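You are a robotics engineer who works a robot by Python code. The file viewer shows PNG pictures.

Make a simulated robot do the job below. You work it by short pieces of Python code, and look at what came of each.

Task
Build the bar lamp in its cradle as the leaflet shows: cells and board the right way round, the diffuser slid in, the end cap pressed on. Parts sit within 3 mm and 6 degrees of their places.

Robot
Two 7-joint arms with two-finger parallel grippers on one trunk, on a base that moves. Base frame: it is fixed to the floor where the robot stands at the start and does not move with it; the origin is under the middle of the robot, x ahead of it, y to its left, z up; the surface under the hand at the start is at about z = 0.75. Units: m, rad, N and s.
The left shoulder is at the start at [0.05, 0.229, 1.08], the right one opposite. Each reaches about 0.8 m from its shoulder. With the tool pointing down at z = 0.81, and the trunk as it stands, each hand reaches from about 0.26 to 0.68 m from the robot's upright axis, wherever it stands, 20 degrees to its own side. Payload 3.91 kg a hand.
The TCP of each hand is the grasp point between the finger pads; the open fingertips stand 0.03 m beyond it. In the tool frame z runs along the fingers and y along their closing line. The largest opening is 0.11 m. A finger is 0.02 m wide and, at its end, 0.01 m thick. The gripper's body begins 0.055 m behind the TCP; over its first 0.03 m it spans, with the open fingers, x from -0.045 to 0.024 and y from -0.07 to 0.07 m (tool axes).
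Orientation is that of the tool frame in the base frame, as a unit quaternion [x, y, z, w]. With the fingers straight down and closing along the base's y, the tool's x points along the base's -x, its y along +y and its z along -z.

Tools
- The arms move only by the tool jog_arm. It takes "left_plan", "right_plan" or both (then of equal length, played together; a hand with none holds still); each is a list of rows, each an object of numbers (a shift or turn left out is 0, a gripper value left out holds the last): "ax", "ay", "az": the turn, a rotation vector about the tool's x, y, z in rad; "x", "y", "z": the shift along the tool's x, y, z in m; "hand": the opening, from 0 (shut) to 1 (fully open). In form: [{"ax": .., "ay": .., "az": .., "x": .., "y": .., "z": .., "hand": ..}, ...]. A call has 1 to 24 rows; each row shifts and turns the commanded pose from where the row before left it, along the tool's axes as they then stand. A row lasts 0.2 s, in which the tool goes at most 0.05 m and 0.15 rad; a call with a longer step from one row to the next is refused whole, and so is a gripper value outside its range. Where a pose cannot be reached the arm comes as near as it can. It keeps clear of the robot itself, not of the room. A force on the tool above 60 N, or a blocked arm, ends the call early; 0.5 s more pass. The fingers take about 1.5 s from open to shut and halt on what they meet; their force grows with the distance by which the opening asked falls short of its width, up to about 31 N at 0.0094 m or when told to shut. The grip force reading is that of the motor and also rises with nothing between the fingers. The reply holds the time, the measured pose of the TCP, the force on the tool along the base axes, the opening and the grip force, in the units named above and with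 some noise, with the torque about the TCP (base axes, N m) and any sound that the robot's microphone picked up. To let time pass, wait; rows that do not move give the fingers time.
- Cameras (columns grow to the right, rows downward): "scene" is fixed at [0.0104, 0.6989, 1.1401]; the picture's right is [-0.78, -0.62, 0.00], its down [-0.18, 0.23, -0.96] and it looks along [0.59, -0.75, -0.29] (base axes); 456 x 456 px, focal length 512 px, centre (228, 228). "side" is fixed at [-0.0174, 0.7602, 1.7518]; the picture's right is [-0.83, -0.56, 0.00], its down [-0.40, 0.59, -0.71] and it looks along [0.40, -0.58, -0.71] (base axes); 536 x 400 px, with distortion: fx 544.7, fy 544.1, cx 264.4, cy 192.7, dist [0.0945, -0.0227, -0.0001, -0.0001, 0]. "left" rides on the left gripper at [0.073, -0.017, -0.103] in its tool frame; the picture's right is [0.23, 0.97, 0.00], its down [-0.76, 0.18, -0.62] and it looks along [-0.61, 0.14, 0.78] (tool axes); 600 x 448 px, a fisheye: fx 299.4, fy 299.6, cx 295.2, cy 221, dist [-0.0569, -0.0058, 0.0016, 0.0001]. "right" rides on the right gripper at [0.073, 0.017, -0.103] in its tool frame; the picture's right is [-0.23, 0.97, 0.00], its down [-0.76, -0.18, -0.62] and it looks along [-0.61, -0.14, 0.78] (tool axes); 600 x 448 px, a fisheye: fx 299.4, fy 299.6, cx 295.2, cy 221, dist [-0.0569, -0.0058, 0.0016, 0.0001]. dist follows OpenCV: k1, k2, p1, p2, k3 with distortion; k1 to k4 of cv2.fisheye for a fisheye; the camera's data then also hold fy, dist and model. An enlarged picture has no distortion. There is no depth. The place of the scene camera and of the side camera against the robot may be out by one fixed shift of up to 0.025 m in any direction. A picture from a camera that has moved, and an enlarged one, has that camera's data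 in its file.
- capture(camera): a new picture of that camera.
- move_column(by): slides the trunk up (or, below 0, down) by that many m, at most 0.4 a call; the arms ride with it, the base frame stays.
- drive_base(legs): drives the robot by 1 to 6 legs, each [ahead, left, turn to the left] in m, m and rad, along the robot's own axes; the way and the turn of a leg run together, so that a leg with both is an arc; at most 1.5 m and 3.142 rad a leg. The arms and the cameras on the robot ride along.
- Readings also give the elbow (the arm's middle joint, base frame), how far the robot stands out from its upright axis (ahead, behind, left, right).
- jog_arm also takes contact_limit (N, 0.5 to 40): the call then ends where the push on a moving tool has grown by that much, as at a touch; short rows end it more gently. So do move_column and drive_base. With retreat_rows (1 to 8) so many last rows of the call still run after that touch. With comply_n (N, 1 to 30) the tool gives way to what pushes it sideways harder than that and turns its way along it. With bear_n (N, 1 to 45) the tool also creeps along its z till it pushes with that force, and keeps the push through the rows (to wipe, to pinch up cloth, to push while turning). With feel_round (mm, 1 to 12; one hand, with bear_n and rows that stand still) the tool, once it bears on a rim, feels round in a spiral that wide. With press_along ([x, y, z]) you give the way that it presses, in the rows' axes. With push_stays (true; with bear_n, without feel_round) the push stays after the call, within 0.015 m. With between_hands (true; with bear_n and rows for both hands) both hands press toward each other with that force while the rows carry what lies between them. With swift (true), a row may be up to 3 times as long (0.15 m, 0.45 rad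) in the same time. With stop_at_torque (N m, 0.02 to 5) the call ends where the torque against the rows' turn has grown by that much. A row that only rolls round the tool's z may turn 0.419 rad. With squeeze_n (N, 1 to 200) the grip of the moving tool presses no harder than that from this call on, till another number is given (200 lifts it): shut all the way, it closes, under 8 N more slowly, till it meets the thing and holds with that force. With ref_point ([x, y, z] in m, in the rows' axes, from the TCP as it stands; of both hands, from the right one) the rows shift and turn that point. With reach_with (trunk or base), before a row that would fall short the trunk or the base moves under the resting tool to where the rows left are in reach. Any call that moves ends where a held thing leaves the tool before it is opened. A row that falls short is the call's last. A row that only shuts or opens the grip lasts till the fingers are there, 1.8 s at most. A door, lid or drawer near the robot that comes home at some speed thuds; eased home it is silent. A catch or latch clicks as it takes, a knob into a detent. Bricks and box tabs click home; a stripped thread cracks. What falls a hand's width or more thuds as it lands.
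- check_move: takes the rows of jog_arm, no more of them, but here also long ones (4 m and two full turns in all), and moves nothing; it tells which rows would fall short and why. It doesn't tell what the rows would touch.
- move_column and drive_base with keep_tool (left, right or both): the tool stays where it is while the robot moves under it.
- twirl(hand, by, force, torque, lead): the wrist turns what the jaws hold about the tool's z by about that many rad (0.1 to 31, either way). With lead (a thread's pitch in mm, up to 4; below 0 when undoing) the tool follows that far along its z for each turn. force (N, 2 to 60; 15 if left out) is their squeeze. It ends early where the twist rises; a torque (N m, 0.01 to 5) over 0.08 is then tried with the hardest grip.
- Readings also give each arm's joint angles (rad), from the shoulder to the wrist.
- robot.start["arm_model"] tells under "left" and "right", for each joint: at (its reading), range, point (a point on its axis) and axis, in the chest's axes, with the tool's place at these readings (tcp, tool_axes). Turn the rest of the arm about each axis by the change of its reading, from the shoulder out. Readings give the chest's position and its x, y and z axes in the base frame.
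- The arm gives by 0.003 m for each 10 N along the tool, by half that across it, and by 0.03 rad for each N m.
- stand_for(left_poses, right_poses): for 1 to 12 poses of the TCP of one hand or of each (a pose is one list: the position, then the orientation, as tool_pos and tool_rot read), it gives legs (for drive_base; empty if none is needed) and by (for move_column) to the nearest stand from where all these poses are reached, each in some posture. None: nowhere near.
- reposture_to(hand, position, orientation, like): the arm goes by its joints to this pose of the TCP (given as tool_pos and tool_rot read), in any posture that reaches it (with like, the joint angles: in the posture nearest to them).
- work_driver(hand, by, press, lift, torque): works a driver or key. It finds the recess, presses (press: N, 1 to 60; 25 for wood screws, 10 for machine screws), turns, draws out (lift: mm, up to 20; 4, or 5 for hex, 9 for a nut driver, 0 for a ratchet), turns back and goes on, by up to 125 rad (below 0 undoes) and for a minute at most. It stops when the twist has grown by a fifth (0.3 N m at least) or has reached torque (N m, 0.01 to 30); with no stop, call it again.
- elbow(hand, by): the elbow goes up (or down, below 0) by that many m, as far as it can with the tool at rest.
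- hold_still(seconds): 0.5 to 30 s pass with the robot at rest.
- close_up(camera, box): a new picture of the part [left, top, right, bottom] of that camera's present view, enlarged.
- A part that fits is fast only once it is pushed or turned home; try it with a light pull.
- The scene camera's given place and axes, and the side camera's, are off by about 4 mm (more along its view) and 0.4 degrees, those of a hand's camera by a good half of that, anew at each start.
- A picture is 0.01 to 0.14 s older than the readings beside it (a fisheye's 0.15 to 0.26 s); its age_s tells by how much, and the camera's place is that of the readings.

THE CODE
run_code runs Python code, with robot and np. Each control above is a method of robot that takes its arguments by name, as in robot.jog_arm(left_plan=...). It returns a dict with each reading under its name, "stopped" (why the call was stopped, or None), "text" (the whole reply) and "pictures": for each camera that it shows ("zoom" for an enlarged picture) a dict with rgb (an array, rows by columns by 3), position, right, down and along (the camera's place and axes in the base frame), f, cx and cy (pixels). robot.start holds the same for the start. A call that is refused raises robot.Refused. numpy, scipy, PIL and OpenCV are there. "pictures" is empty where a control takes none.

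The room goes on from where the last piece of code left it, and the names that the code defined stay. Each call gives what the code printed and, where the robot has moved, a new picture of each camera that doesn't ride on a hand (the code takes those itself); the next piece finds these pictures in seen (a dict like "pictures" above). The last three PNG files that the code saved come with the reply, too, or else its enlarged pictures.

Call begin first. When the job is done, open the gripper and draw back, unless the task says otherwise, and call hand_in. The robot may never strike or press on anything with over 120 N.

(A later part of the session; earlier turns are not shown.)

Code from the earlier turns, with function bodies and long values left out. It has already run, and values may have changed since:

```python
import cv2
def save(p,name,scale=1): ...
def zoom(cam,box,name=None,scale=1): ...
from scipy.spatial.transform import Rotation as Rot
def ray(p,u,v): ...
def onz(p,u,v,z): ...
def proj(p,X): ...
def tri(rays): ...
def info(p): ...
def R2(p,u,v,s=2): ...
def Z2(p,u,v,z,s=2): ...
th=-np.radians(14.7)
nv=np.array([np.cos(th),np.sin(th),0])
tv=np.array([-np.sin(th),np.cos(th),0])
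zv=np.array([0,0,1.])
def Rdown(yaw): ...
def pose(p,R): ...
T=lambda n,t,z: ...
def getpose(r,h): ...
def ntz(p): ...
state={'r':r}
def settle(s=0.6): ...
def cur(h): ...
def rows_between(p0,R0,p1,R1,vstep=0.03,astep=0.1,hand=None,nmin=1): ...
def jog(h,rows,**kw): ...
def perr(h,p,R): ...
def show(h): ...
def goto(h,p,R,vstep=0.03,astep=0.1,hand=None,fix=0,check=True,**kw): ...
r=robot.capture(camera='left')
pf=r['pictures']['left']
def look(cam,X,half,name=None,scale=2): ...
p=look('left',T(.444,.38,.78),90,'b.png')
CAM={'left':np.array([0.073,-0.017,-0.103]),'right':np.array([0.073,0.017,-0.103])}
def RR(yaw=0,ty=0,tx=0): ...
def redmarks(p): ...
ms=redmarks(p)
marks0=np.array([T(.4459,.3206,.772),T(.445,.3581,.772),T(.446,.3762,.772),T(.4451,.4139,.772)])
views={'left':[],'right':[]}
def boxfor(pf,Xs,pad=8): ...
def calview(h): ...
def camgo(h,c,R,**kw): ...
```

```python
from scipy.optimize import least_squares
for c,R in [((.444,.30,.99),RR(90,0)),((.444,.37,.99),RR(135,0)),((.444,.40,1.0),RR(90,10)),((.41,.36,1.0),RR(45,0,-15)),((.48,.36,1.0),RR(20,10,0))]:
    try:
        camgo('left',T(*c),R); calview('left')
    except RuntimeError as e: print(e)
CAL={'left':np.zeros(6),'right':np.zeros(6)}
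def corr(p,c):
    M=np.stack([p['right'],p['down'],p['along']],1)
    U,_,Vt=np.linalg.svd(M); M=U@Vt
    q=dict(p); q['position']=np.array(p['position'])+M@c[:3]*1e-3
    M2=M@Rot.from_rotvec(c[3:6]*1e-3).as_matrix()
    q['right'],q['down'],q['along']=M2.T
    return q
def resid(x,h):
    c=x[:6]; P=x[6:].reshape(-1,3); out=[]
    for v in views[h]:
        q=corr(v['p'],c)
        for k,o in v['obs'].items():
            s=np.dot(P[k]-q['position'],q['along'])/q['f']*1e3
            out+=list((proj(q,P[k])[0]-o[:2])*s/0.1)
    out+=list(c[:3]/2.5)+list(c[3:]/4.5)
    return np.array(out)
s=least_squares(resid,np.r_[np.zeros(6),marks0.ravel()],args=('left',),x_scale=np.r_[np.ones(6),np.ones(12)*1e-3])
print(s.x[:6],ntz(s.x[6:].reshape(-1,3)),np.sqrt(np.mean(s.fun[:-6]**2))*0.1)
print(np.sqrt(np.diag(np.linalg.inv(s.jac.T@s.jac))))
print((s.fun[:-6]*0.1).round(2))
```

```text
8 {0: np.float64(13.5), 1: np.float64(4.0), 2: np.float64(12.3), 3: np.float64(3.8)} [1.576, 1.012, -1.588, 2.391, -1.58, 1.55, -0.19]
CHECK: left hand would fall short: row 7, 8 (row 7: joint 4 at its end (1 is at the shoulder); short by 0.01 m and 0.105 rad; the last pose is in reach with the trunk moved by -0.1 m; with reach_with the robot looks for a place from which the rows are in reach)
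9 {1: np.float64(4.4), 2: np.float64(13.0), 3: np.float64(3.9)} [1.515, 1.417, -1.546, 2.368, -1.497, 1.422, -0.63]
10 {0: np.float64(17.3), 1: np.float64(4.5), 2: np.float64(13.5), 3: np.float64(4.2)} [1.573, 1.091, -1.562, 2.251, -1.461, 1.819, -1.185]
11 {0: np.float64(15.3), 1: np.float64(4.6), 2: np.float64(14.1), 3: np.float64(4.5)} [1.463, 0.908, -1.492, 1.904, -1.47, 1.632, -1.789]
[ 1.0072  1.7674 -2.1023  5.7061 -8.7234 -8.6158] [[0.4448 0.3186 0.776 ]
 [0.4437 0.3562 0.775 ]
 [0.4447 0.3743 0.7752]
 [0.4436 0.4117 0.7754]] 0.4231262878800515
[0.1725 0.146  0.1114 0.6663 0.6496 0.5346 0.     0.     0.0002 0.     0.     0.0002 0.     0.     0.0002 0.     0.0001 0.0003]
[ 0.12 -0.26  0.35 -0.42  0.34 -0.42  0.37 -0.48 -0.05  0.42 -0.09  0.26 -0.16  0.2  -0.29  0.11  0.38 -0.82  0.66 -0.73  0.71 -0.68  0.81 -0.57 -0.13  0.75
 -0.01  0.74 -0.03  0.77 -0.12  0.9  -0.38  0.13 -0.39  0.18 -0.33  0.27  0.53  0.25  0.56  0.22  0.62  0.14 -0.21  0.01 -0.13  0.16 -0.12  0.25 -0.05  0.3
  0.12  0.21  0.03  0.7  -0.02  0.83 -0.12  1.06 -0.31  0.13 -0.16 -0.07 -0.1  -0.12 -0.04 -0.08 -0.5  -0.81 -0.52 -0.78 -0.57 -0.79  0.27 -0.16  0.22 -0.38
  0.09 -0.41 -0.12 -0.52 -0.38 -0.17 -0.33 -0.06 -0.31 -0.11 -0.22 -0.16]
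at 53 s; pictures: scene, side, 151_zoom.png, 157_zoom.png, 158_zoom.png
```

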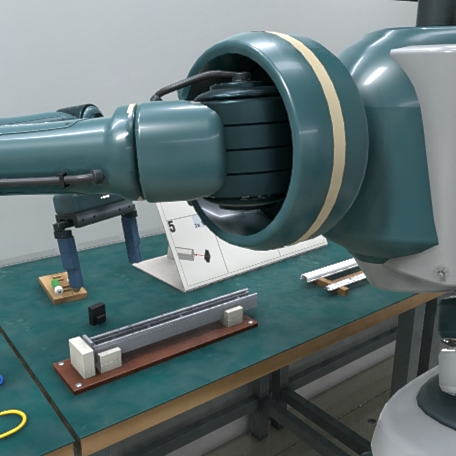

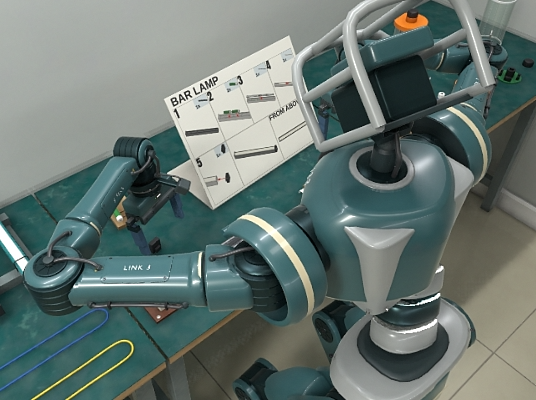

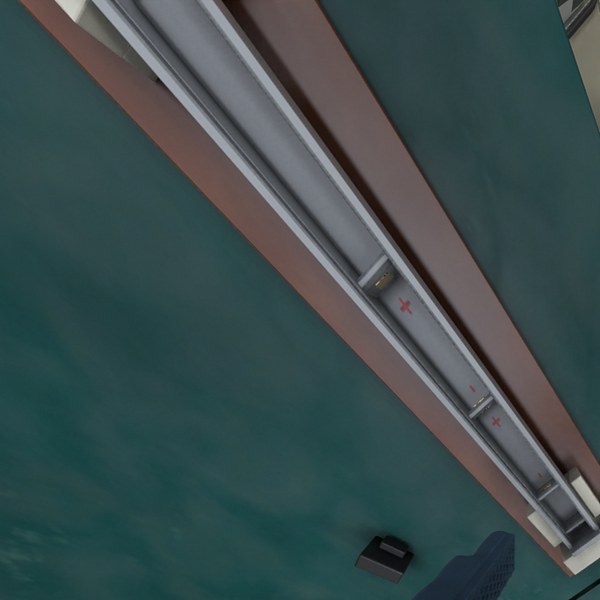

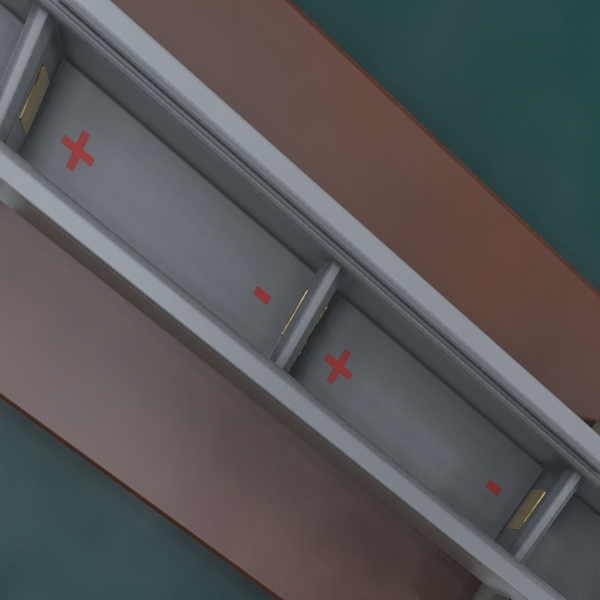

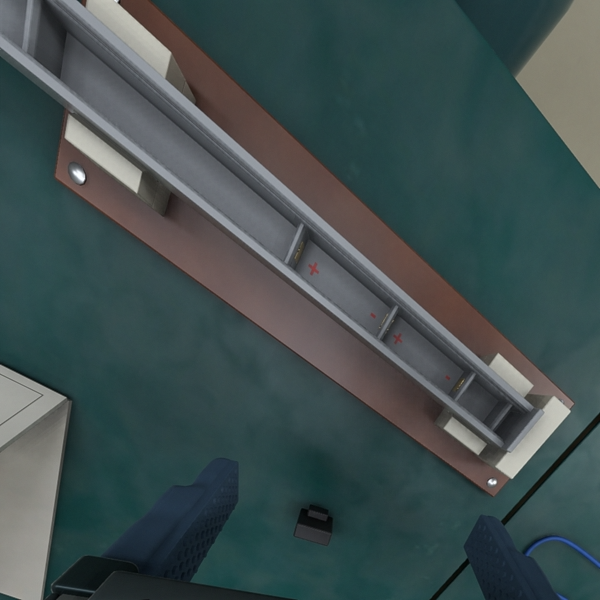

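```python
CAL['left']=s.x[:6].copy(); marks=s.x[6:].reshape(-1,3).copy()
def markoff(h,half=None,k=2):
    pf=robot.capture(camera=h)['pictures'][h]
    p=zoom(h,boxfor(pf,marks[k:k+1],half or 30)); q=corr(p,CAL[h])
    best=min([onz(q,u,v,marks[k][2])-marks[k] for u,v,a in redmarks(p)],key=np.linalg.norm)
    return (ntz(best)*1e3).round(2)
for half in (12,20,30,45,70): print(half,markoff('left',half))
for i in range(3): settle(1.0); print(markoff('left'),state['r']['chest position'],state['r']['left_tool_pos'])
pA=T(.49,.385,.89); RA=RR(0)
for d in [(0,0,0),(.02,0,0),(0,0,0),(-.02,0,0),(0,0,0),(0,.02,0),(0,0,0),(0,-.02,0),(0,0,0),(0,0,.02),(0,0,0)]:
    goto('left',pA+T(*d),RA); a=markoff('left'); settle(1.0)
    print(d,a,markoff('left'),(ntz(cur('left')[0]-pA-T(*d))*1e3).round(1),state['r']['chest position'])
save(views['left'][-1]['p'],'a.png',0.3)
```

```text
12 [-0.09  0.35  0.  ]
20 [-0.09  0.35  0.  ]
30 [-0.09  0.38  0.  ]
45 [-0.09  0.29  0.  ]
70 [-0.09  0.3   0.  ]
[-0.17  0.4   0.  ] [0.1626, 0.146, 1.0883] [0.6072, 0.2486, 0.8853]
[-0.17  0.41  0.  ] [0.1626, 0.146, 1.0883] [0.6072, 0.2486, 0.8853]
[-0.17  0.4   0.  ] [0.1626, 0.146, 1.0883] [0.6072, 0.2486, 0.8854]
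(0, 0, 0) [1.07 0.55 0.  ] [1.08 0.51 0.  ] [ 0.9 -0.5 -1.4] [0.1623, 0.1466, 1.0864]
(0.02, 0, 0) [-0.94  0.05  0.  ] [-0.88  0.04  0.  ] [-0.5  0.5  0. ] [0.1623, 0.1464, 1.0802]
(0, 0, 0) [ 0.06 -0.65  0.  ] [ 0.1  -0.71  0.  ] [-0.9  1.7  3.2] [0.1623, 0.1464, 1.0802]
(-0.02, 0, 0) [-0.87  0.06  0.  ] [-0.95  0.06  0.  ] [ 1.6 -0.4 -2.3] [0.1623, 0.1464, 1.0802]
(0, 0, 0) [0.8  0.08 0.  ] [0.77 0.15 0.  ] [-1.9 -1.1 -0.4] [0.1623, 0.1464, 1.0802]
(0, 0.02, 0) [-0.38 -0.41  0.  ] [-0.34 -0.41  0.  ] [0.8 1.6 0. ] [0.1623, 0.1464, 1.0802]
(0, 0, 0) [-0.08  0.67  0.  ] [-0.09  0.57  0.  ] [0.4 0.8 0. ] [0.1623, 0.1464, 1.0802]
(0, -0.02, 0) [-0.02 -0.14  0.  ] [ 0.05 -0.13  0.  ] [ 0.6 -2.  -0.2] [0.1623, 0.1464, 1.0802]
(0, 0, 0) [0.55 0.25 0.  ] [0.55 0.32 0.  ] [0.7 1.1 0.4] [0.1623, 0.1464, 1.0802]
(0, 0, 0.02) [-1.85 -0.29  0.  ] [-1.76 -0.25  0.  ] [-1.1 -1.  -0.3] [0.1612, 0.1467, 1.0833]
(0, 0, 0) [-0.04  0.59  0.  ] [-0.13  0.59  0.  ] [-0.2  1.7  0.1] [0.1612, 0.1467, 1.0833]
at 83 s; pictures: scene, side, a.png
```

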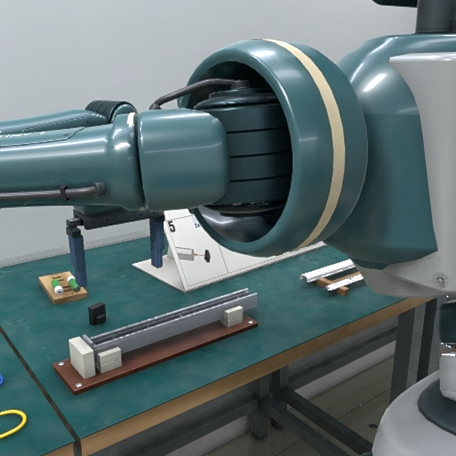

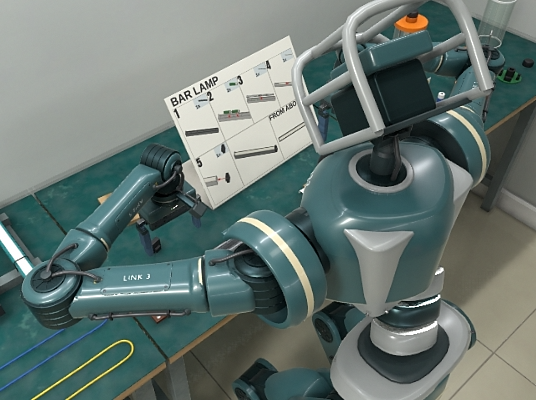

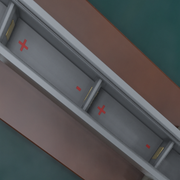

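```python
def markpix(h,box):
    p=zoom(h,box); ms=redmarks(p); m=max(ms,key=lambda m:m[2])
    px=p['f']/np.dot(marks[2]-p['position'],p['along'])
    return np.array(m[:2])/px*1e3,p
pf=robot.capture(camera='left')['pictures']['left']; box=boxfor(pf,marks[2:3],25)
m0,_=markpix('left',box); p00=cur('left')[0]
for d in [dict(x=.02),dict(x=-.02),dict(y=.02),dict(y=-.02),dict(z=-.02),dict(z=.01),dict(x=.02),dict(x=.02),dict(x=.002),dict(y=.002),dict(x=0.0)]:
    jog('left',[d]); jog('left',[{k:-v for k,v in d.items()}]); settle(1.0)
    m,p=markpix('left',box)
    print(d,'pix mm',(m-m0).round(2),'read',(ntz(cur('left')[0]-p00)*1e3).round(1),p['along'],'markoff',markoff('left'),state['r']['left_joint angles'])
save(p,'a.png',0.3)
```

```text
{'x': 0.02} pix mm [1.32 2.96] read [-2.4 -2.6  1. ] [ 0.6241 -0.0187 -0.7811] markoff [-0.42 -0.48  0.  ] [1.436, 0.963, -1.433, 2.173, -1.621, 1.635, -1.944]
{'x': -0.02} pix mm [0.56 1.9 ] read [-1.6 -2.1  0.2] [ 0.6242 -0.0192 -0.781 ] markoff [-0.49 -0.1   0.  ] [1.429, 0.965, -1.428, 2.171, -1.625, 1.637, -1.948]
{'y': 0.02} pix mm [0.58 0.75] read [-0.4 -1.1 -0.2] [ 0.6257 -0.0206 -0.7798] markoff [-0.74 -0.6   0.  ] [1.424, 0.963, -1.421, 2.168, -1.625, 1.641, -1.951]
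{'y': -0.02} pix mm [0.72 1.  ] read [-0.8 -1.7  0.3] [ 0.6258 -0.0207 -0.7797] markoff [-0.7  -0.59  0.  ] [1.421, 0.963, -1.415, 2.168, -1.627, 1.644, -1.95]
{'z': -0.02} pix mm [0.07 0.17] read [-0.1 -0.9  1.2] [ 0.6258 -0.0206 -0.7797] markoff [-0.81 -0.6   0.  ] [1.414, 0.963, -1.408, 2.166, -1.628, 1.648, -1.953]
{'z': 0.01} pix mm [0.23 0.26] read [ 0.  -2.4  0.9] [ 0.6256 -0.0207 -0.7799] markoff [-0.79 -0.58  0.  ] [1.452, 0.965, -1.443, 2.166, -1.613, 1.632, -1.951]
{'x': 0.02} pix mm [ 0.73 -0.37] read [ 1.7 -1.4 -0.4] [ 0.6251 -0.0194 -0.7803] markoff [-0.72 -0.17  0.  ] [1.445, 0.963, -1.438, 2.162, -1.616, 1.635, -1.951]
{'x': 0.02} pix mm [0.02 0.06] read [ 0.4 -2.1  0. ] [ 0.6244 -0.0199 -0.7808] markoff [ 0.58 -0.9   0.  ] [1.438, 0.965, -1.431, 2.166, -1.618, 1.637, -1.951]
{'x': 0.002} pix mm [0.8  0.24] read [ 0.5 -1.6  0.1] [ 0.6258 -0.0205 -0.7797] markoff [-0.92 -0.27  0.  ] [1.438, 0.962, -1.429, 2.164, -1.618, 1.639, -1.951]
{'y': 0.002} pix mm [0.51 0.89] read [-1.3 -1.9 -0.2] [ 0.6242 -0.0187 -0.7811] markoff [-1.06  0.23  0.  ] [1.438, 0.963, -1.429, 2.168, -1.618, 1.639, -1.95]
{'x': 0.0} pix mm [0.51 0.9 ] read [-1.3 -1.9 -0.2] [ 0.6242 -0.0187 -0.7811] markoff [-1.05  0.23  0.  ] [1.438, 0.963, -1.429, 2.168, -1.618, 1.639, -1.95]
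at 106 s; pictures: scene, side, a.png
```

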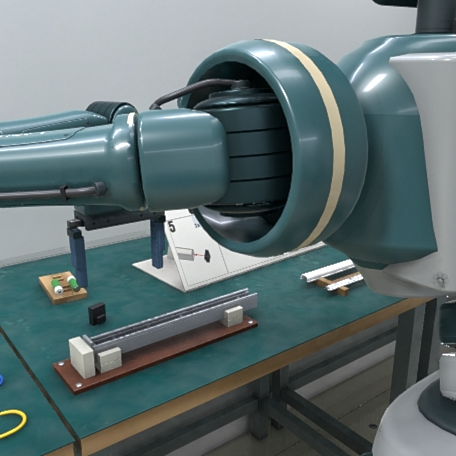

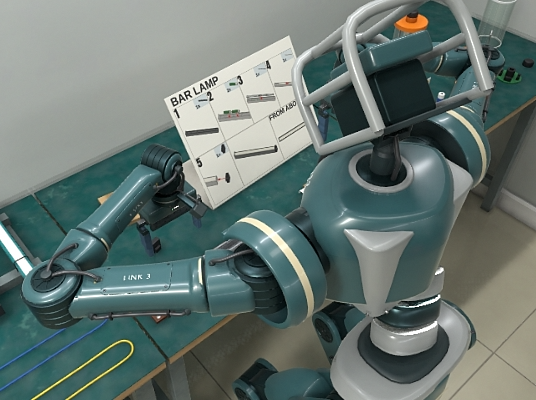

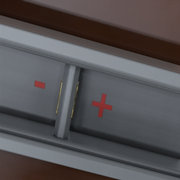

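```python
def grip(h,gap,**kw):
    return jog(h,[dict(hand=float(np.clip(gap/0.11,0,1)))],**kw)
def toolcam(p,h):
    # camera data re-expressed in the tool frame (nominal mount + calibration)
    q=dict(p); pos,Rm=MOUNT[h]
    q['position']=pos; q['right'],q['down'],q['along']=Rm.T
    return corr(q,CAL[h])
MOUNT={}
ps=[];Rs=[]
for v in views['left']:
    tp,tR=v['tool']; M=np.stack([v['p']['right'],v['p']['down'],v['p']['along']],1)
    ps.append(tR.inv().apply(v['p']['position']-tp)); Rs.append(tR.inv()*Rot.from_matrix(M))
print(np.mean(ps,0),np.std(ps,0)); Rm=Rot.concatenate(Rs).mean().as_matrix(); print(Rm.T)
MOUNT['left']=(np.mean(ps,0),Rm)
S=np.diag([1,-1,1.]); MOUNT['right']=(S@np.mean(ps,0),S@Rm@np.diag([-1,1,1.]))
goto('left',T(.53,.42,.90),RR(0))
fing={}
for g in (0.06,0.016):
    grip('left',g); settle(); print(state['r']['left_finger_gap'])
    fing[g]=(zoom('left',[215,100,375,260]),state['r']['left_finger_gap'])
save(fing[0.06][0],'a.png',2); save(fing[0.016][0],'b.png',2)
```

```text
[ 0.0727 -0.0172 -0.1028] [0.0008 0.0008 0.0007]
[[ 0.2272  0.9738  0.0005]
 [-0.7615  0.1779 -0.6233]
 [-0.6071  0.1413  0.782 ]]
0.0595
0.016
at 111 s; pictures: scene, side, a.png, b.png
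```

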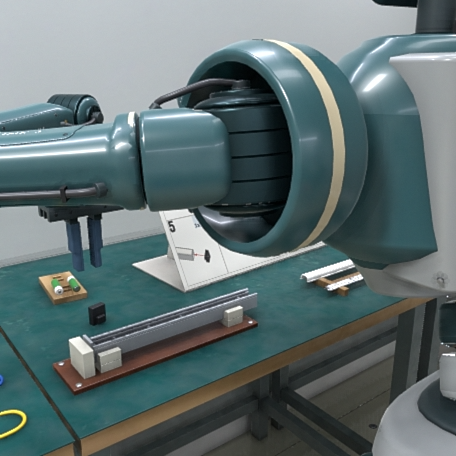

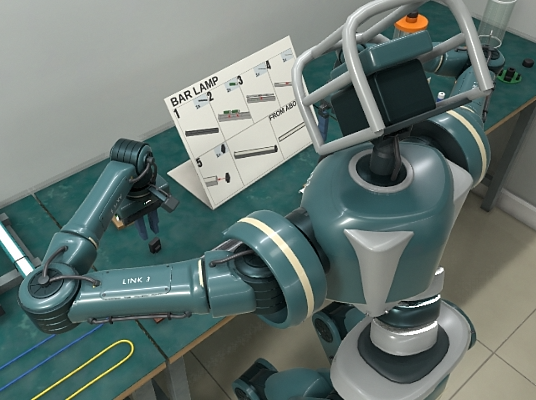

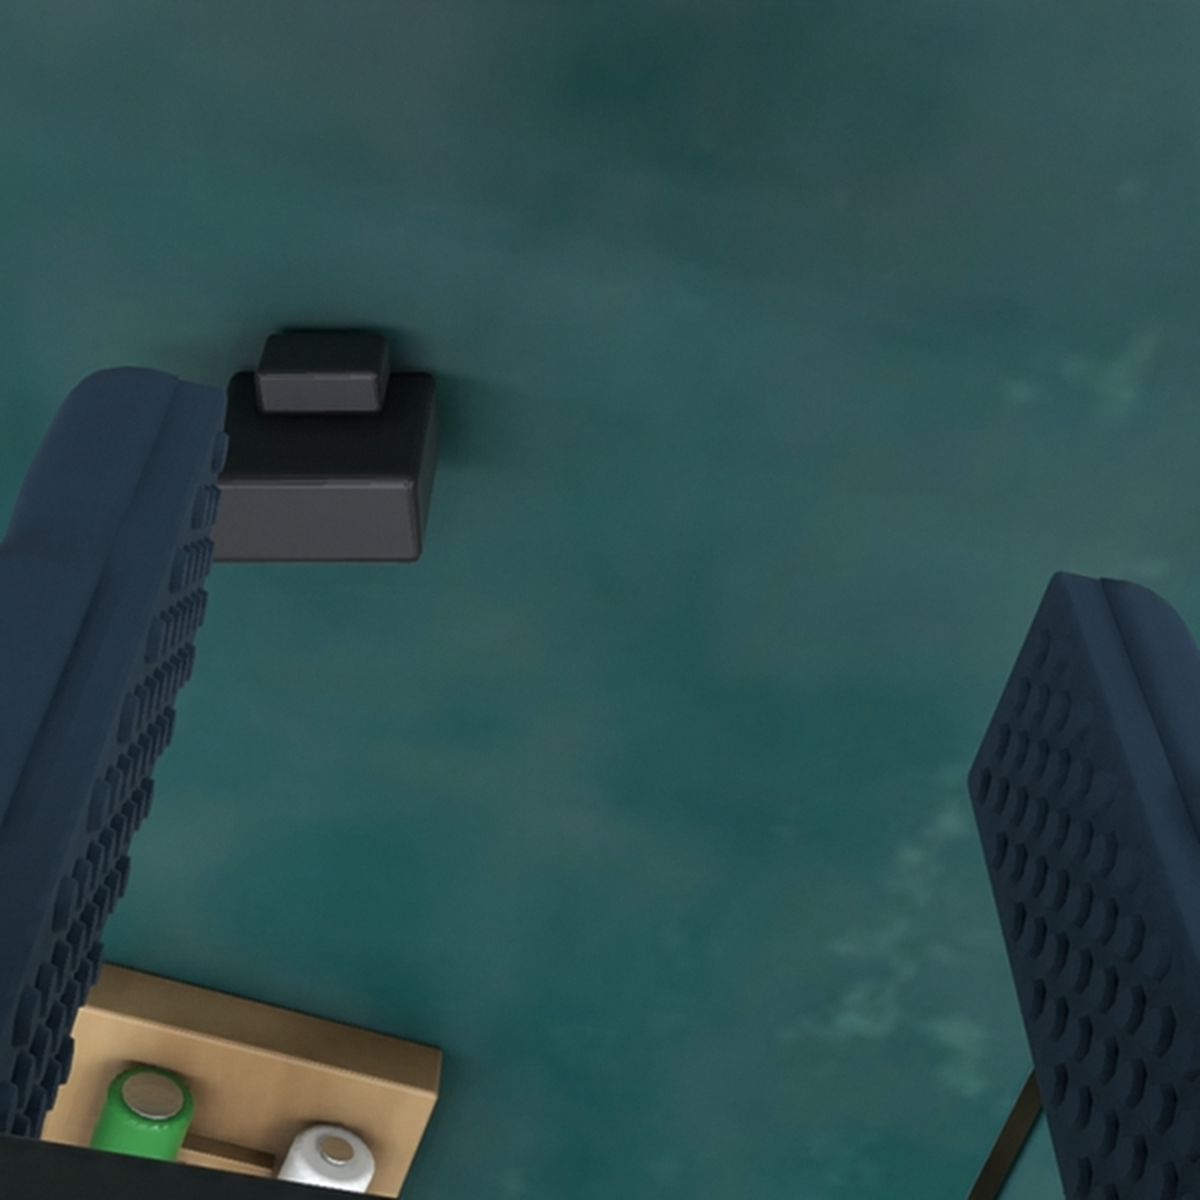

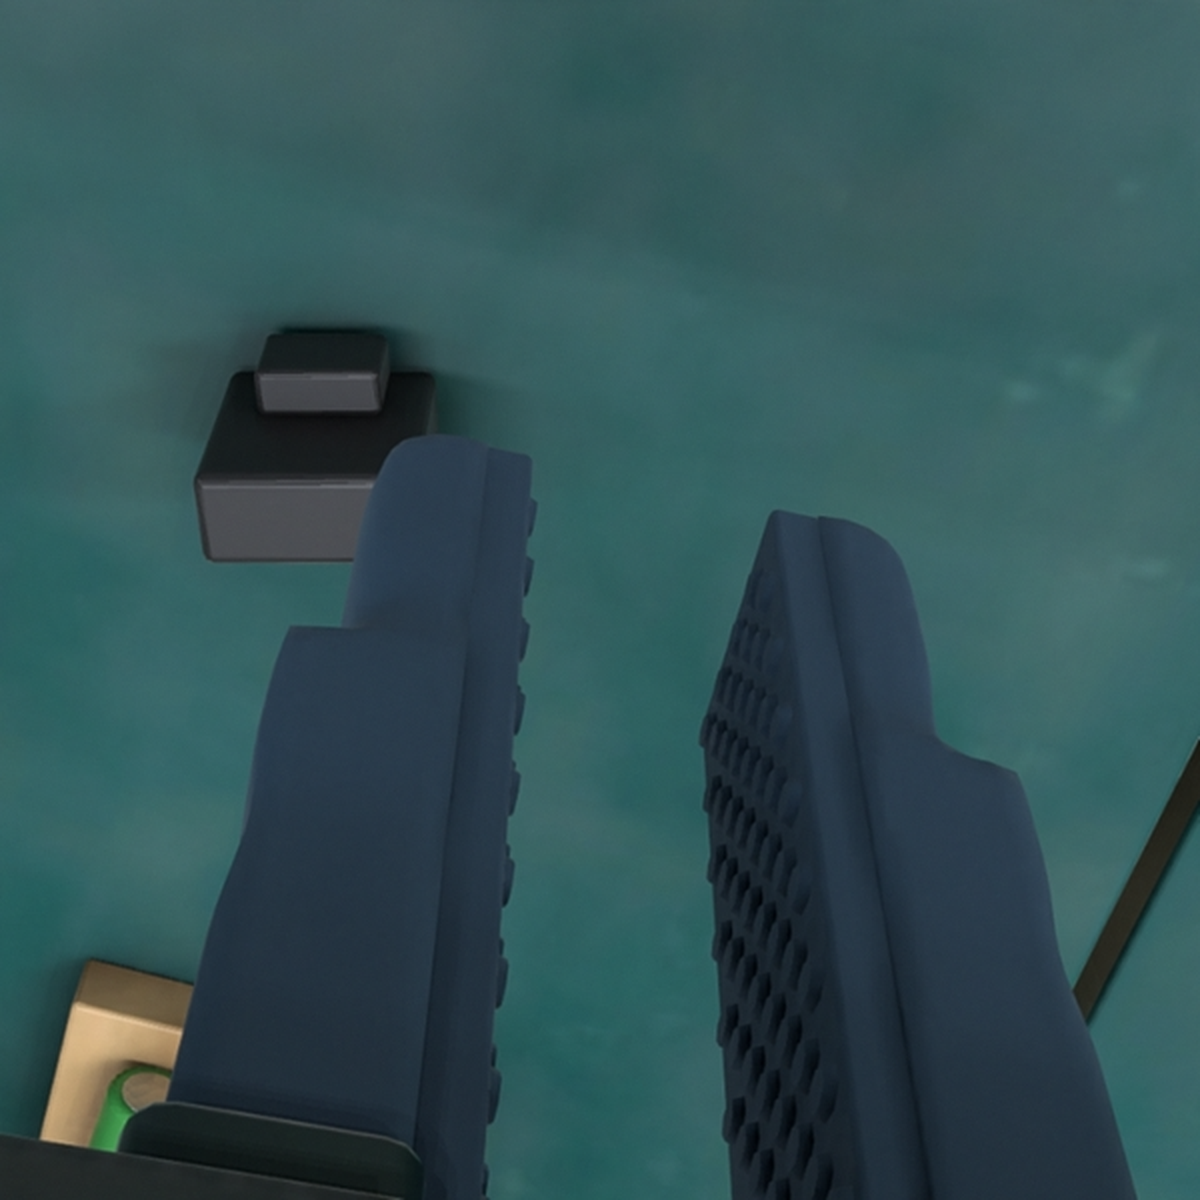

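```python
def fing_tri(h,items):
    rays=[]
    for p,g,sgn,(u,v) in items:
        o,d=R2(toolcam(p,h),u,v); rays.append((o-np.array([0,sgn*g/2,0]),d))
    X,e=tri(rays); return (X*1e3).round(2),np.round(np.array(e)*1e3,2)
(pa,ga),(pb,gb)=fing[0.06],fing[0.016]
for nm,c in (('cal',CAL['left'].copy()),('nom',np.zeros(6))):
    keep=CAL['left']; CAL['left']=c
    print(nm,'-y pad corner',fing_tri('left',[(pa,ga,-1,(227,390)),(pb,gb,-1,(531,456))]))
    print(nm,'-y seam',fing_tri('left',[(pa,ga,-1,(178,377)),(pb,gb,-1,(489,446))]))
    print(nm,'+y pad corner',fing_tri('left',[(pa,ga,1,(1056,572)),(pb,gb,1,(774,510))]))
    print(nm,'+y seam',fing_tri('left',[(pa,ga,1,(1100,578)),(pb,gb,1,(819,517))]))
    for p,g,uv in ((pa,ga,(227,390)),(pb,gb,(531,456)),(pa,ga,(1056,572)),(pb,gb,(774,510)),(pa,ga,(967,782))):
        o,d=R2(toolcam(p,'left'),*uv); print('   at z=30',((o+d*(0.03-o[2])/d[2])*1e3).round(2),g)
    CAL['left']=keep
save(pb,'a.png',0.3)
```

```text
cal -y pad corner (array([ 8.9 , -0.19, 28.78]), array([0.05, 0.05]))
cal -y seam (array([10.09, -3.35, 26.49]), array([0., 0.]))
cal +y pad corner (array([ 8.74,  1.93, 29.25]), array([0.02, 0.02]))
cal +y seam (array([ 9.05,  5.26, 29.16]), array([0.05, 0.05]))
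   at z=30 [  8.26 -30.07  30.  ] 0.0595
   at z=30 [ 8.37 -8.12 30.  ] 0.016
   at z=30 [ 8.41 31.95 30.  ] 0.0595
   at z=30 [ 8.36 10.08 30.  ] 0.016
   at z=30 [-11.13  31.89  30.  ] 0.0595
nom -y pad corner (array([ 8.36,  0.5 , 31.39]), array([0.03, 0.03]))
nom -y seam (array([ 9.55, -2.68, 29.17]), array([0.07, 0.07]))
nom +y pad corner (array([ 8.35,  2.52, 30.93]), array([0.05, 0.05]))
nom +y seam (array([ 8.66,  5.82, 30.76]), array([0.03, 0.03]))
   at z=30 [  9.05 -29.12  30.  ] 0.0595
   at z=30 [ 9.  -7.6 30. ] 0.016
   at z=30 [ 8.73 31.94 30.  ] 0.0595
   at z=30 [ 8.85 10.32 30.  ] 0.016
   at z=30 [-10.56  31.87  30.  ] 0.0595
at 111 s; pictures: a.png
```

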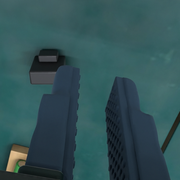

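```python
FO={'left':[(pa,ga,-1,1,(227,390)),(pb,gb,-1,1,(531,456)),(pa,ga,1,1,(1056,572)),(pb,gb,1,1,(774,510)),(pa,ga,1,-1,(967,782))]}
def fitcal(h,fixmarks=None):
    nvw=len(views[h])
    def res(x):
        c=x[:6]; P=x[6:18].reshape(-1,3)*1e-3+marks0; wx,oy,zt=x[18:21]; dv=x[21:].reshape(-1,3); out=[]
        for v,dd in zip(views[h],dv):
            q=corr(v['p'],c); q['position']=q['position']+dd*1e-3
            for k,o in v['obs'].items():
                s=np.dot(P[k]-q['position'],q['along'])/q['f']*1e3
                out+=list((proj(q,P[k])[0]-o[:2])*s/0.06)
        out+=list(dv.ravel()/0.55)
        for p,g,sy,sx,uv in FO.get(h,[]):
            q=dict(p); q['position']=MOUNT[h][0]; q['right'],q['down'],q['along']=MOUNT[h][1].T; q=corr(q,c)
            X=np.array([sx*wx*1e-3,sy*(g/2+oy*1e-3),zt*1e-3])
            s=np.dot(X-q['position'],q['along'])/q['f']*1e3
            out+=list((proj(q,X)[0]-((np.array(uv)+.5)/2-.5))*s/0.15)
        out+=[(wx-9.7)/0.5,(oy-1)/0.5,(zt-30)/0.4]
        if fixmarks is not None: out+=list((P-fixmarks).ravel()*1e3/0.3)
        out+=list(c[:3]/2.5)+list(c[3:]/4.5)
        return np.array(out)
    s=least_squares(res,np.r_[np.zeros(18),9.7,1,30,np.zeros(3*nvw)])
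    sd=np.sqrt(np.diag(np.linalg.inv(s.jac.T@s.jac)))
    P=s.x[6:18].reshape(-1,3)*1e-3+marks0
    print('cal',s.x[:6].round(2),sd[:6].round(2),'\nmarks',ntz(P),sd[6:9].round(2),'finger',s.x[18:21].round(2),'chi',np.sqrt(np.mean(s.fun**2)).round(2))
    print(s.x[21:].reshape(-1,3).round(1).T)
    return s.x[:6].copy(),P
MOUNT['left']=(np.array([0.073,-0.017,-0.103]),MOUNT['left'][1]); MOUNT['right']=(np.array([0.073,0.017,-0.103]),MOUNT['right'][1])
CAL['left'],marks=fitcal('left')
show('right')
for yaw in (60,90):
  for ty in (0,-20,-35):
    R=RR(yaw,ty); c=T(.444,.05,.90)
    p=c-R.apply(CAM['right']); p0,R0=cur('right')
    print(yaw,ty,ntz(p),robot.check_move(right_plan=rows_between(p0,R0,p,R)[:24])['text'])
```

```text
cal [-1.14 -0.84 -2.07 -3.17 -1.33 -4.16] [0.28 0.39 0.6  1.99 1.82 1.75] 
marks [[0.4447 0.3187 0.7747]
 [0.4437 0.3561 0.7748]
 [0.4447 0.3741 0.775 ]
 [0.4436 0.4114 0.775 ]] [0.26 0.31 1.21] finger [ 9.78  1.06 29.84] chi 0.54
[[-0.5  0.3 -0.2  0.7  0.2 -0.9  0.3 -0.2 -0.   0.3  0.  -0. ]
 [ 0.1  0.   0.7 -0.7  0.   0.2 -0.3  1.1  0.4 -0.7 -0.5 -0.2]
 [ 0.1 -0.4  0.2 -0.2  0.5 -0.1  0.2  1.3 -0.9  0.2 -0.6 -0.2]]
right ntz [ 0.47   -0.1003  0.9502] rot vs down [ 0.11  0.01 -0.  ] gap 0.1099 gf 0.1 F [-0.8 -0.5  0.2] q [1.534, 1.243, -1.319, 2.203, -1.449, 1.752, -2.171]
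60 0 [0.4952 0.1047 0.797 ] every row is in reach
60 -20 [0.5106 0.1314 0.8282] every row is in reach
60 -35 [0.5182 0.1445 0.8575] every row is in reach
90 0 [0.461 0.123 0.797] right hand would fall short: row 16 (row 16: joint 7 at its end (1 is at the shoulder); short by 0.011 m and 0.07 rad; another posture of the arm reaches the last pose; with reach_with the robot looks for a place from which the rows are in reach)
90 -20 [0.461  0.1538 0.8282] right hand would fall short: row 16, 17 (row 16: joint 7 at its end (1 is at the shoulder); short by 0.007 m and 0.035 rad; another posture of the arm reaches the last pose; with reach_with the robot looks for a place from which the rows are in reach)
90 -35 [0.461  0.1689 0.8575] right hand would fall short: row 15, 16, 17 (row 15: joint 7 at its end (1 is at the shoulder); short by 0.003 m and 0.017 rad; another posture of the arm reaches the last pose; with reach_with the robot looks for a place from which the rows are in reach)
at 111 s; pictures: scene, side
```

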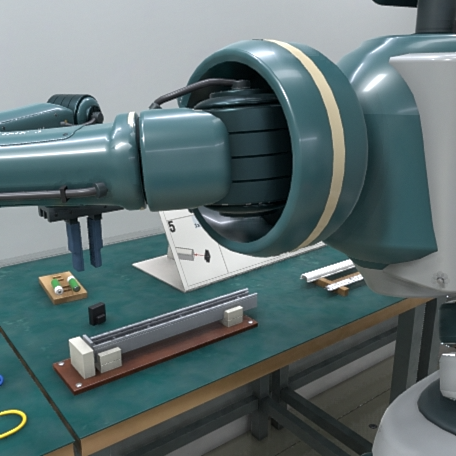

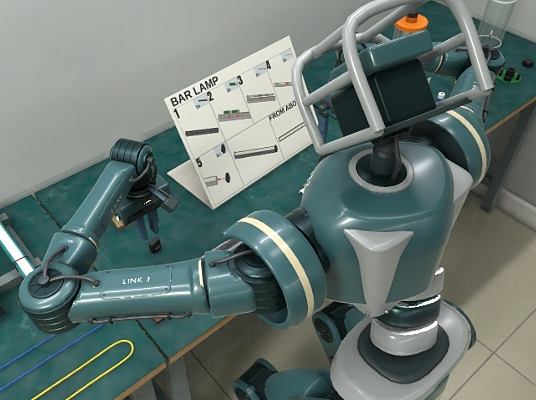

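```python
def shot(h,Xs,pad=10,name=None,scale=2):
    pf=robot.capture(camera=h)['pictures'][h]
    p=zoom(h,boxfor(pf,Xs,pad),name,scale)
    return corr(p,CAL[h]) if h in CAL else p
def ortho(q,z,n0,n1,t0,t1,res=0.0001,grid=0.005,name=None):
    # top view: columns = -t (left is +t), rows = -n (up is +n)
    ts=np.arange(t1,t0,-res); ns=np.arange(n1,n0,-res)
    TT,NN=np.meshgrid(ts,ns); X=NN[...,None]*nv+TT[...,None]*tv+z*zv
    uv=proj(q,X.reshape(-1,3)).reshape(len(ns),len(ts),2).astype(np.float32)
    im=cv2.remap(q['rgb'],uv[...,0],uv[...,1],cv2.INTER_CUBIC)
    if grid:
        for t in np.arange(np.ceil(t0/grid)*grid,t1,grid):
            c=int(round((t1-t)/res)); big=abs(t/(2*grid)-round(t/(2*grid)))<1e-6
            cv2.line(im,(c,0),(c,14 if big else 7),(255,255,0),1)
            if big: cv2.putText(im,'%d'%round(t*1e3),(c-14,28),0,0.42,(255,255,0),1)
        for n in np.arange(np.ceil(n0/grid)*grid,n1,grid):
            c=int(round((n1-n)/res)); big=abs(n/(2*grid)-round(n/(2*grid)))<1e-6
            cv2.line(im,(0,c),(14 if big else 7,c),(255,255,0),1)
            if big: cv2.putText(im,'%d'%round(n*1e3),(16,c+4),0,0.42,(255,255,0),1)
    if name: save(im,name)
    return im
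grip('left',0.11)
goto('left',T(.62,.41,.87),RR(0)); show('left')
capA=shot('left',[T(.555,.37,.75),T(.60,.415,.79)],8)
celA=shot('left',[T(.67,.36,.76),T(.77,.44,.77),T(.67,.44,.76)],5,'a.png')
goto('left',T(.72,.41,.87),RR(0)); show('left')
celB=shot('left',[T(.67,.36,.76),T(.77,.44,.77),T(.67,.44,.76),T(.77,.36,.77)],5,'b.png')
save(capA,'c.png',2)
```

```text
left ntz [0.6193 0.4099 0.8719] rot vs down [ 0.    0.   -0.23] gap 0.1099 gf 0.1 F [-0.4 -0.2  0.7] q [1.417, 0.778, -1.44, 1.611, -1.679, 1.597, -2.323]
left ntz [0.7214 0.4096 0.8693] rot vs down [ 0.    0.   -0.12] gap 0.1099 gf 0.1 F [-0.2 -0.5  0.8] q [1.464, 0.487, -1.435, 1.012, -1.696, 1.593, -2.628]
at 117 s; pictures: scene, side, a.png, b.png, c.png
```

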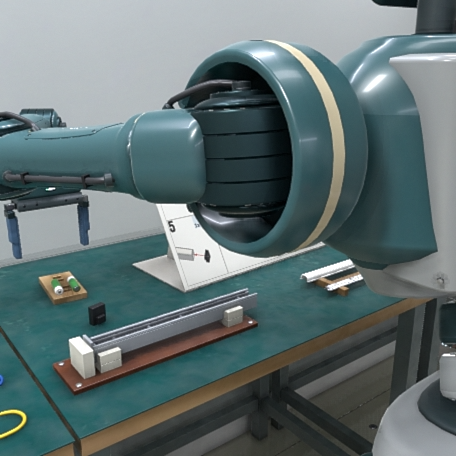

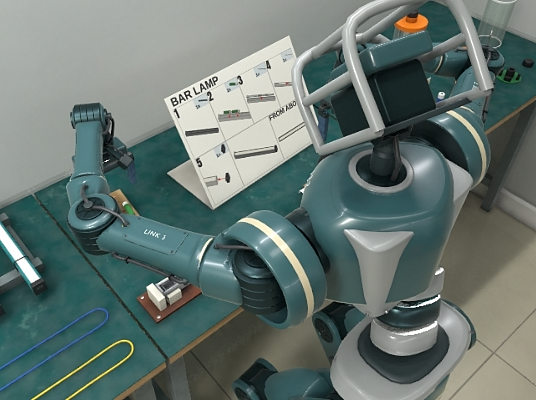

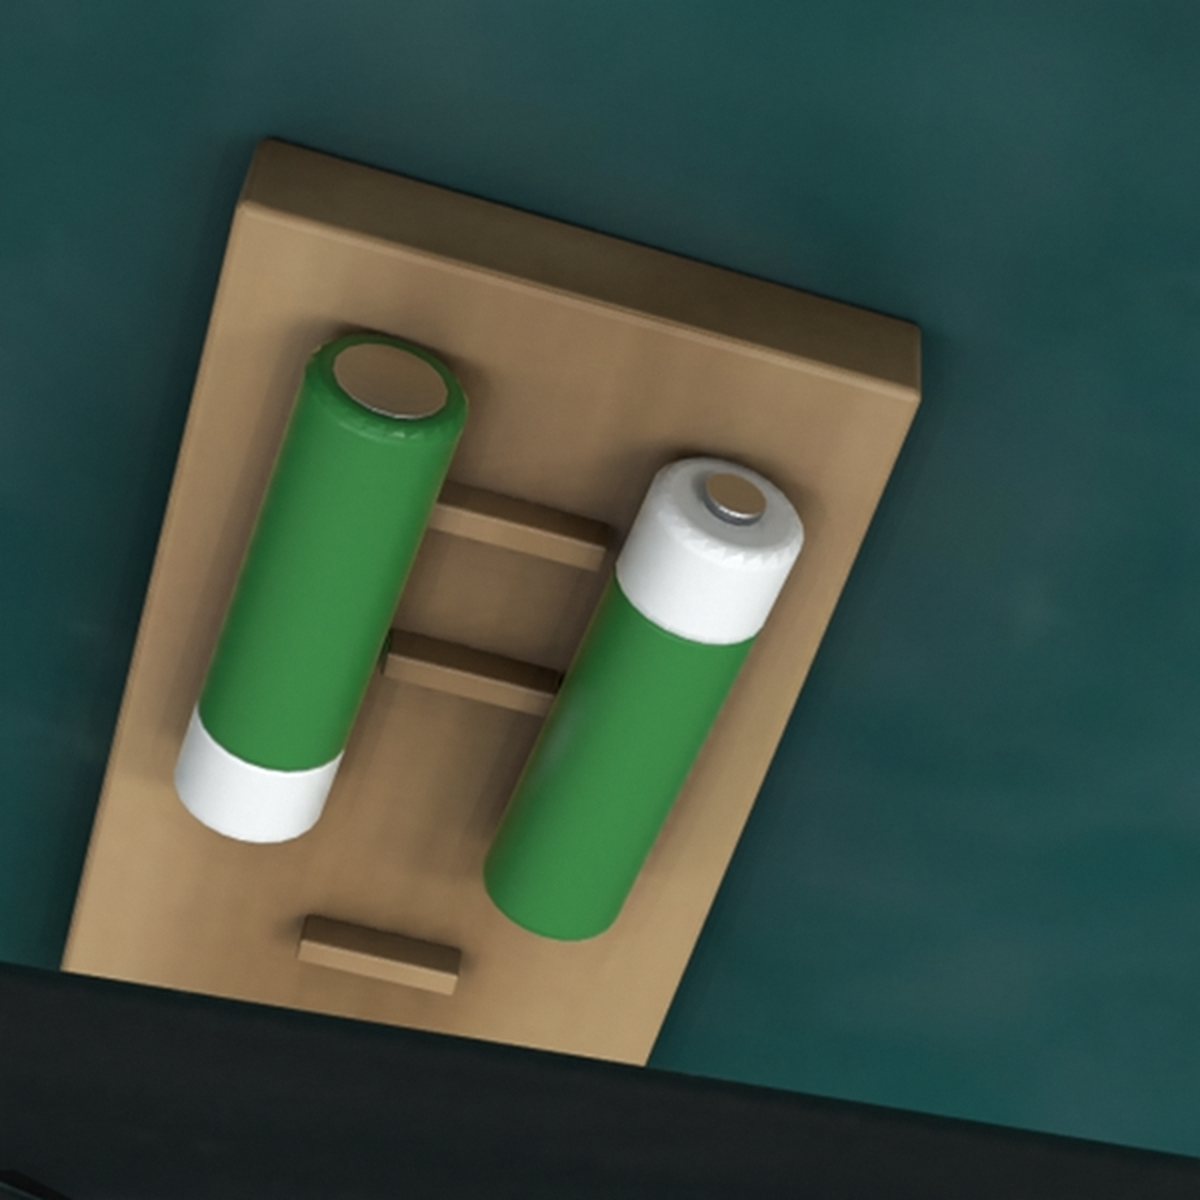

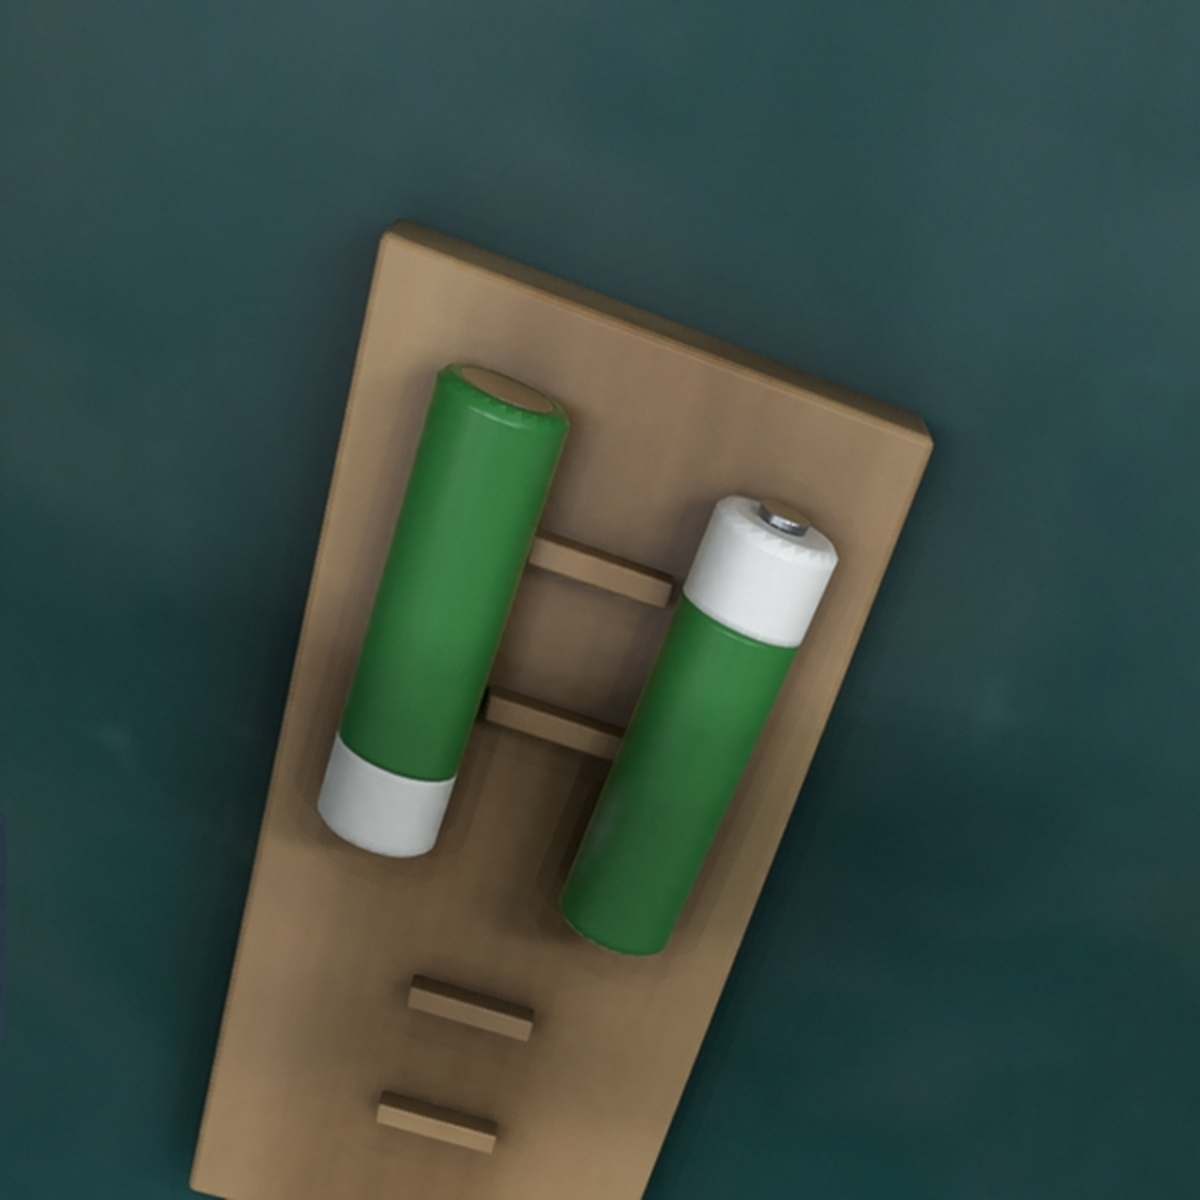

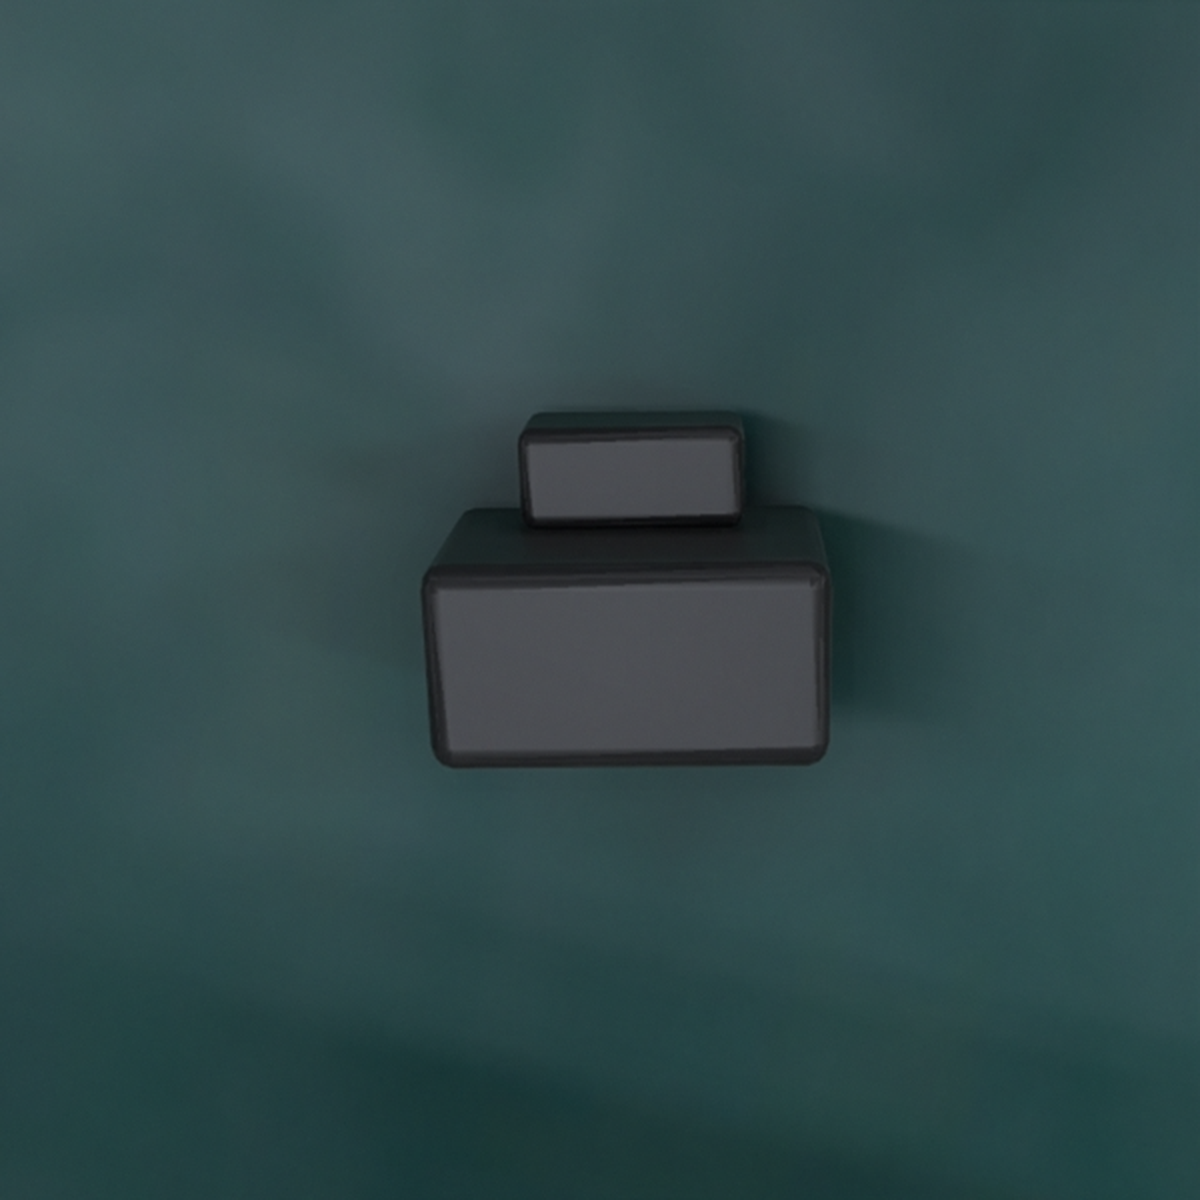

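```python
def tr(*a):
    X,e=tri([R2(q,*uv) for q,uv in a]); return (ntz(X)*1e3).round(1),np.round(np.array(e)*1e3,2)
print('B minus',tr((celA,(390,380)),(celB,(505,390))))
print('A plus',tr((celA,(736,493)),(celB,(785,511))))
print('tray c1',tr((celA,(241,205)),(celB,(384,235))),tr((celA,(918,397)),(celB,(932,443))))
print('tray bottom',tr((celA,(266,138)),(celB,(399,220))))
print('ridge',tr((celA,(299,946)),(celB,(410,987))),tr((celA,(457,976)),(celB,(532,1022))))
ortho(celB,0.767,.675,.765,.355,.445,name='a.png')
camgo('right',T(.444,.20,1.03),RR(0)); 
for c,R in [((.444,.33,1.02),RR(0)),((.444,.35,.98),RR(0)),((.444,.36,1.0),RR(0,15)),((.444,.32,1.0),RR(45,0)),((.444,.38,1.0),RR(-45,0)),((.444,.41,1.0),RR(-90,0)),((.444,.38,1.0),RR(-90,20)),((.444,.40,1.04),RR(-80,0))]:
    try:
        camgo('right',T(*c),R); calview('right')
    except RuntimeError as e: print(e)
save(np.hstack([v['p']['rgb'] for v in views['right'][:4]]),'b.png',0.6)
save(np.hstack([v['p']['rgb'] for v in views['right'][4:8]]),'c.png',0.6)
```

```text
B minus (array([688. , 382.9, 771.2]), array([0.01, 0.01]))
A plus (array([692.4, 412.9, 771.6]), array([0.05, 0.05]))
tray c1 (array([678.6, 368.6, 764. ]), array([0.1, 0.1])) (array([684.2, 426.9, 764.2]), array([0.04, 0.04]))
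tray bottom (array([678.7, 368.7, 752.6]), array([0.05, 0.05]))
ridge (array([755. , 382.7, 771.2]), array([0.05, 0.05])) (array([757.1, 398.1, 769.6]), array([0., 0.]))
0 {0: np.float64(15.4), 1: np.float64(4.8), 2: np.float64(15.8), 3: np.float64(5.5)} [1.541, -0.134, -1.466, 1.358, -1.621, 1.672, -1.653]
1 {0: np.float64(15.1), 1: np.float64(4.6), 2: np.float64(16.4), 3: np.float64(5.6)} [1.485, -0.199, -1.529, 1.283, -1.677, 1.602, -1.662]
2 {0: np.float64(12.1), 1: np.float64(3.7), 2: np.float64(13.0), 3: np.float64(4.4)} [1.429, -0.25, -1.454, 1.143, -1.497, 1.691, -1.735]
3 {0: np.float64(16.9), 1: np.float64(4.6), 2: np.float64(14.5), 3: np.float64(4.4)} [1.525, -0.297, -1.515, 1.187, -1.639, 1.621, -2.442]
4 {0: np.float64(14.5), 1: np.float64(4.7), 2: np.float64(16.0)} [1.489, -0.138, -1.478, 1.47, -1.658, 1.665, -0.757]
5 {0: np.float64(11.6), 1: np.float64(3.5), 2: np.float64(14.1), 3: np.float64(4.7)} [1.468, -0.22, -1.478, 1.56, -1.674, 1.684, 0.201]
6 {0: np.float64(11.5), 1: np.float64(3.6), 2: np.float64(12.9), 3: np.float64(3.9)} [1.337, -0.047, -1.468, 1.765, -1.854, 1.393, 0.215]
7 {0: np.float64(13.1), 1: np.float64(3.9), 2: np.float64(14.6), 3: np.float64(5.2)} [1.559, -0.173, -1.433, 1.567, -1.58, 1.703, -0.01]
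at 145 s; pictures: scene, side, a.png, b.png, c.png
```

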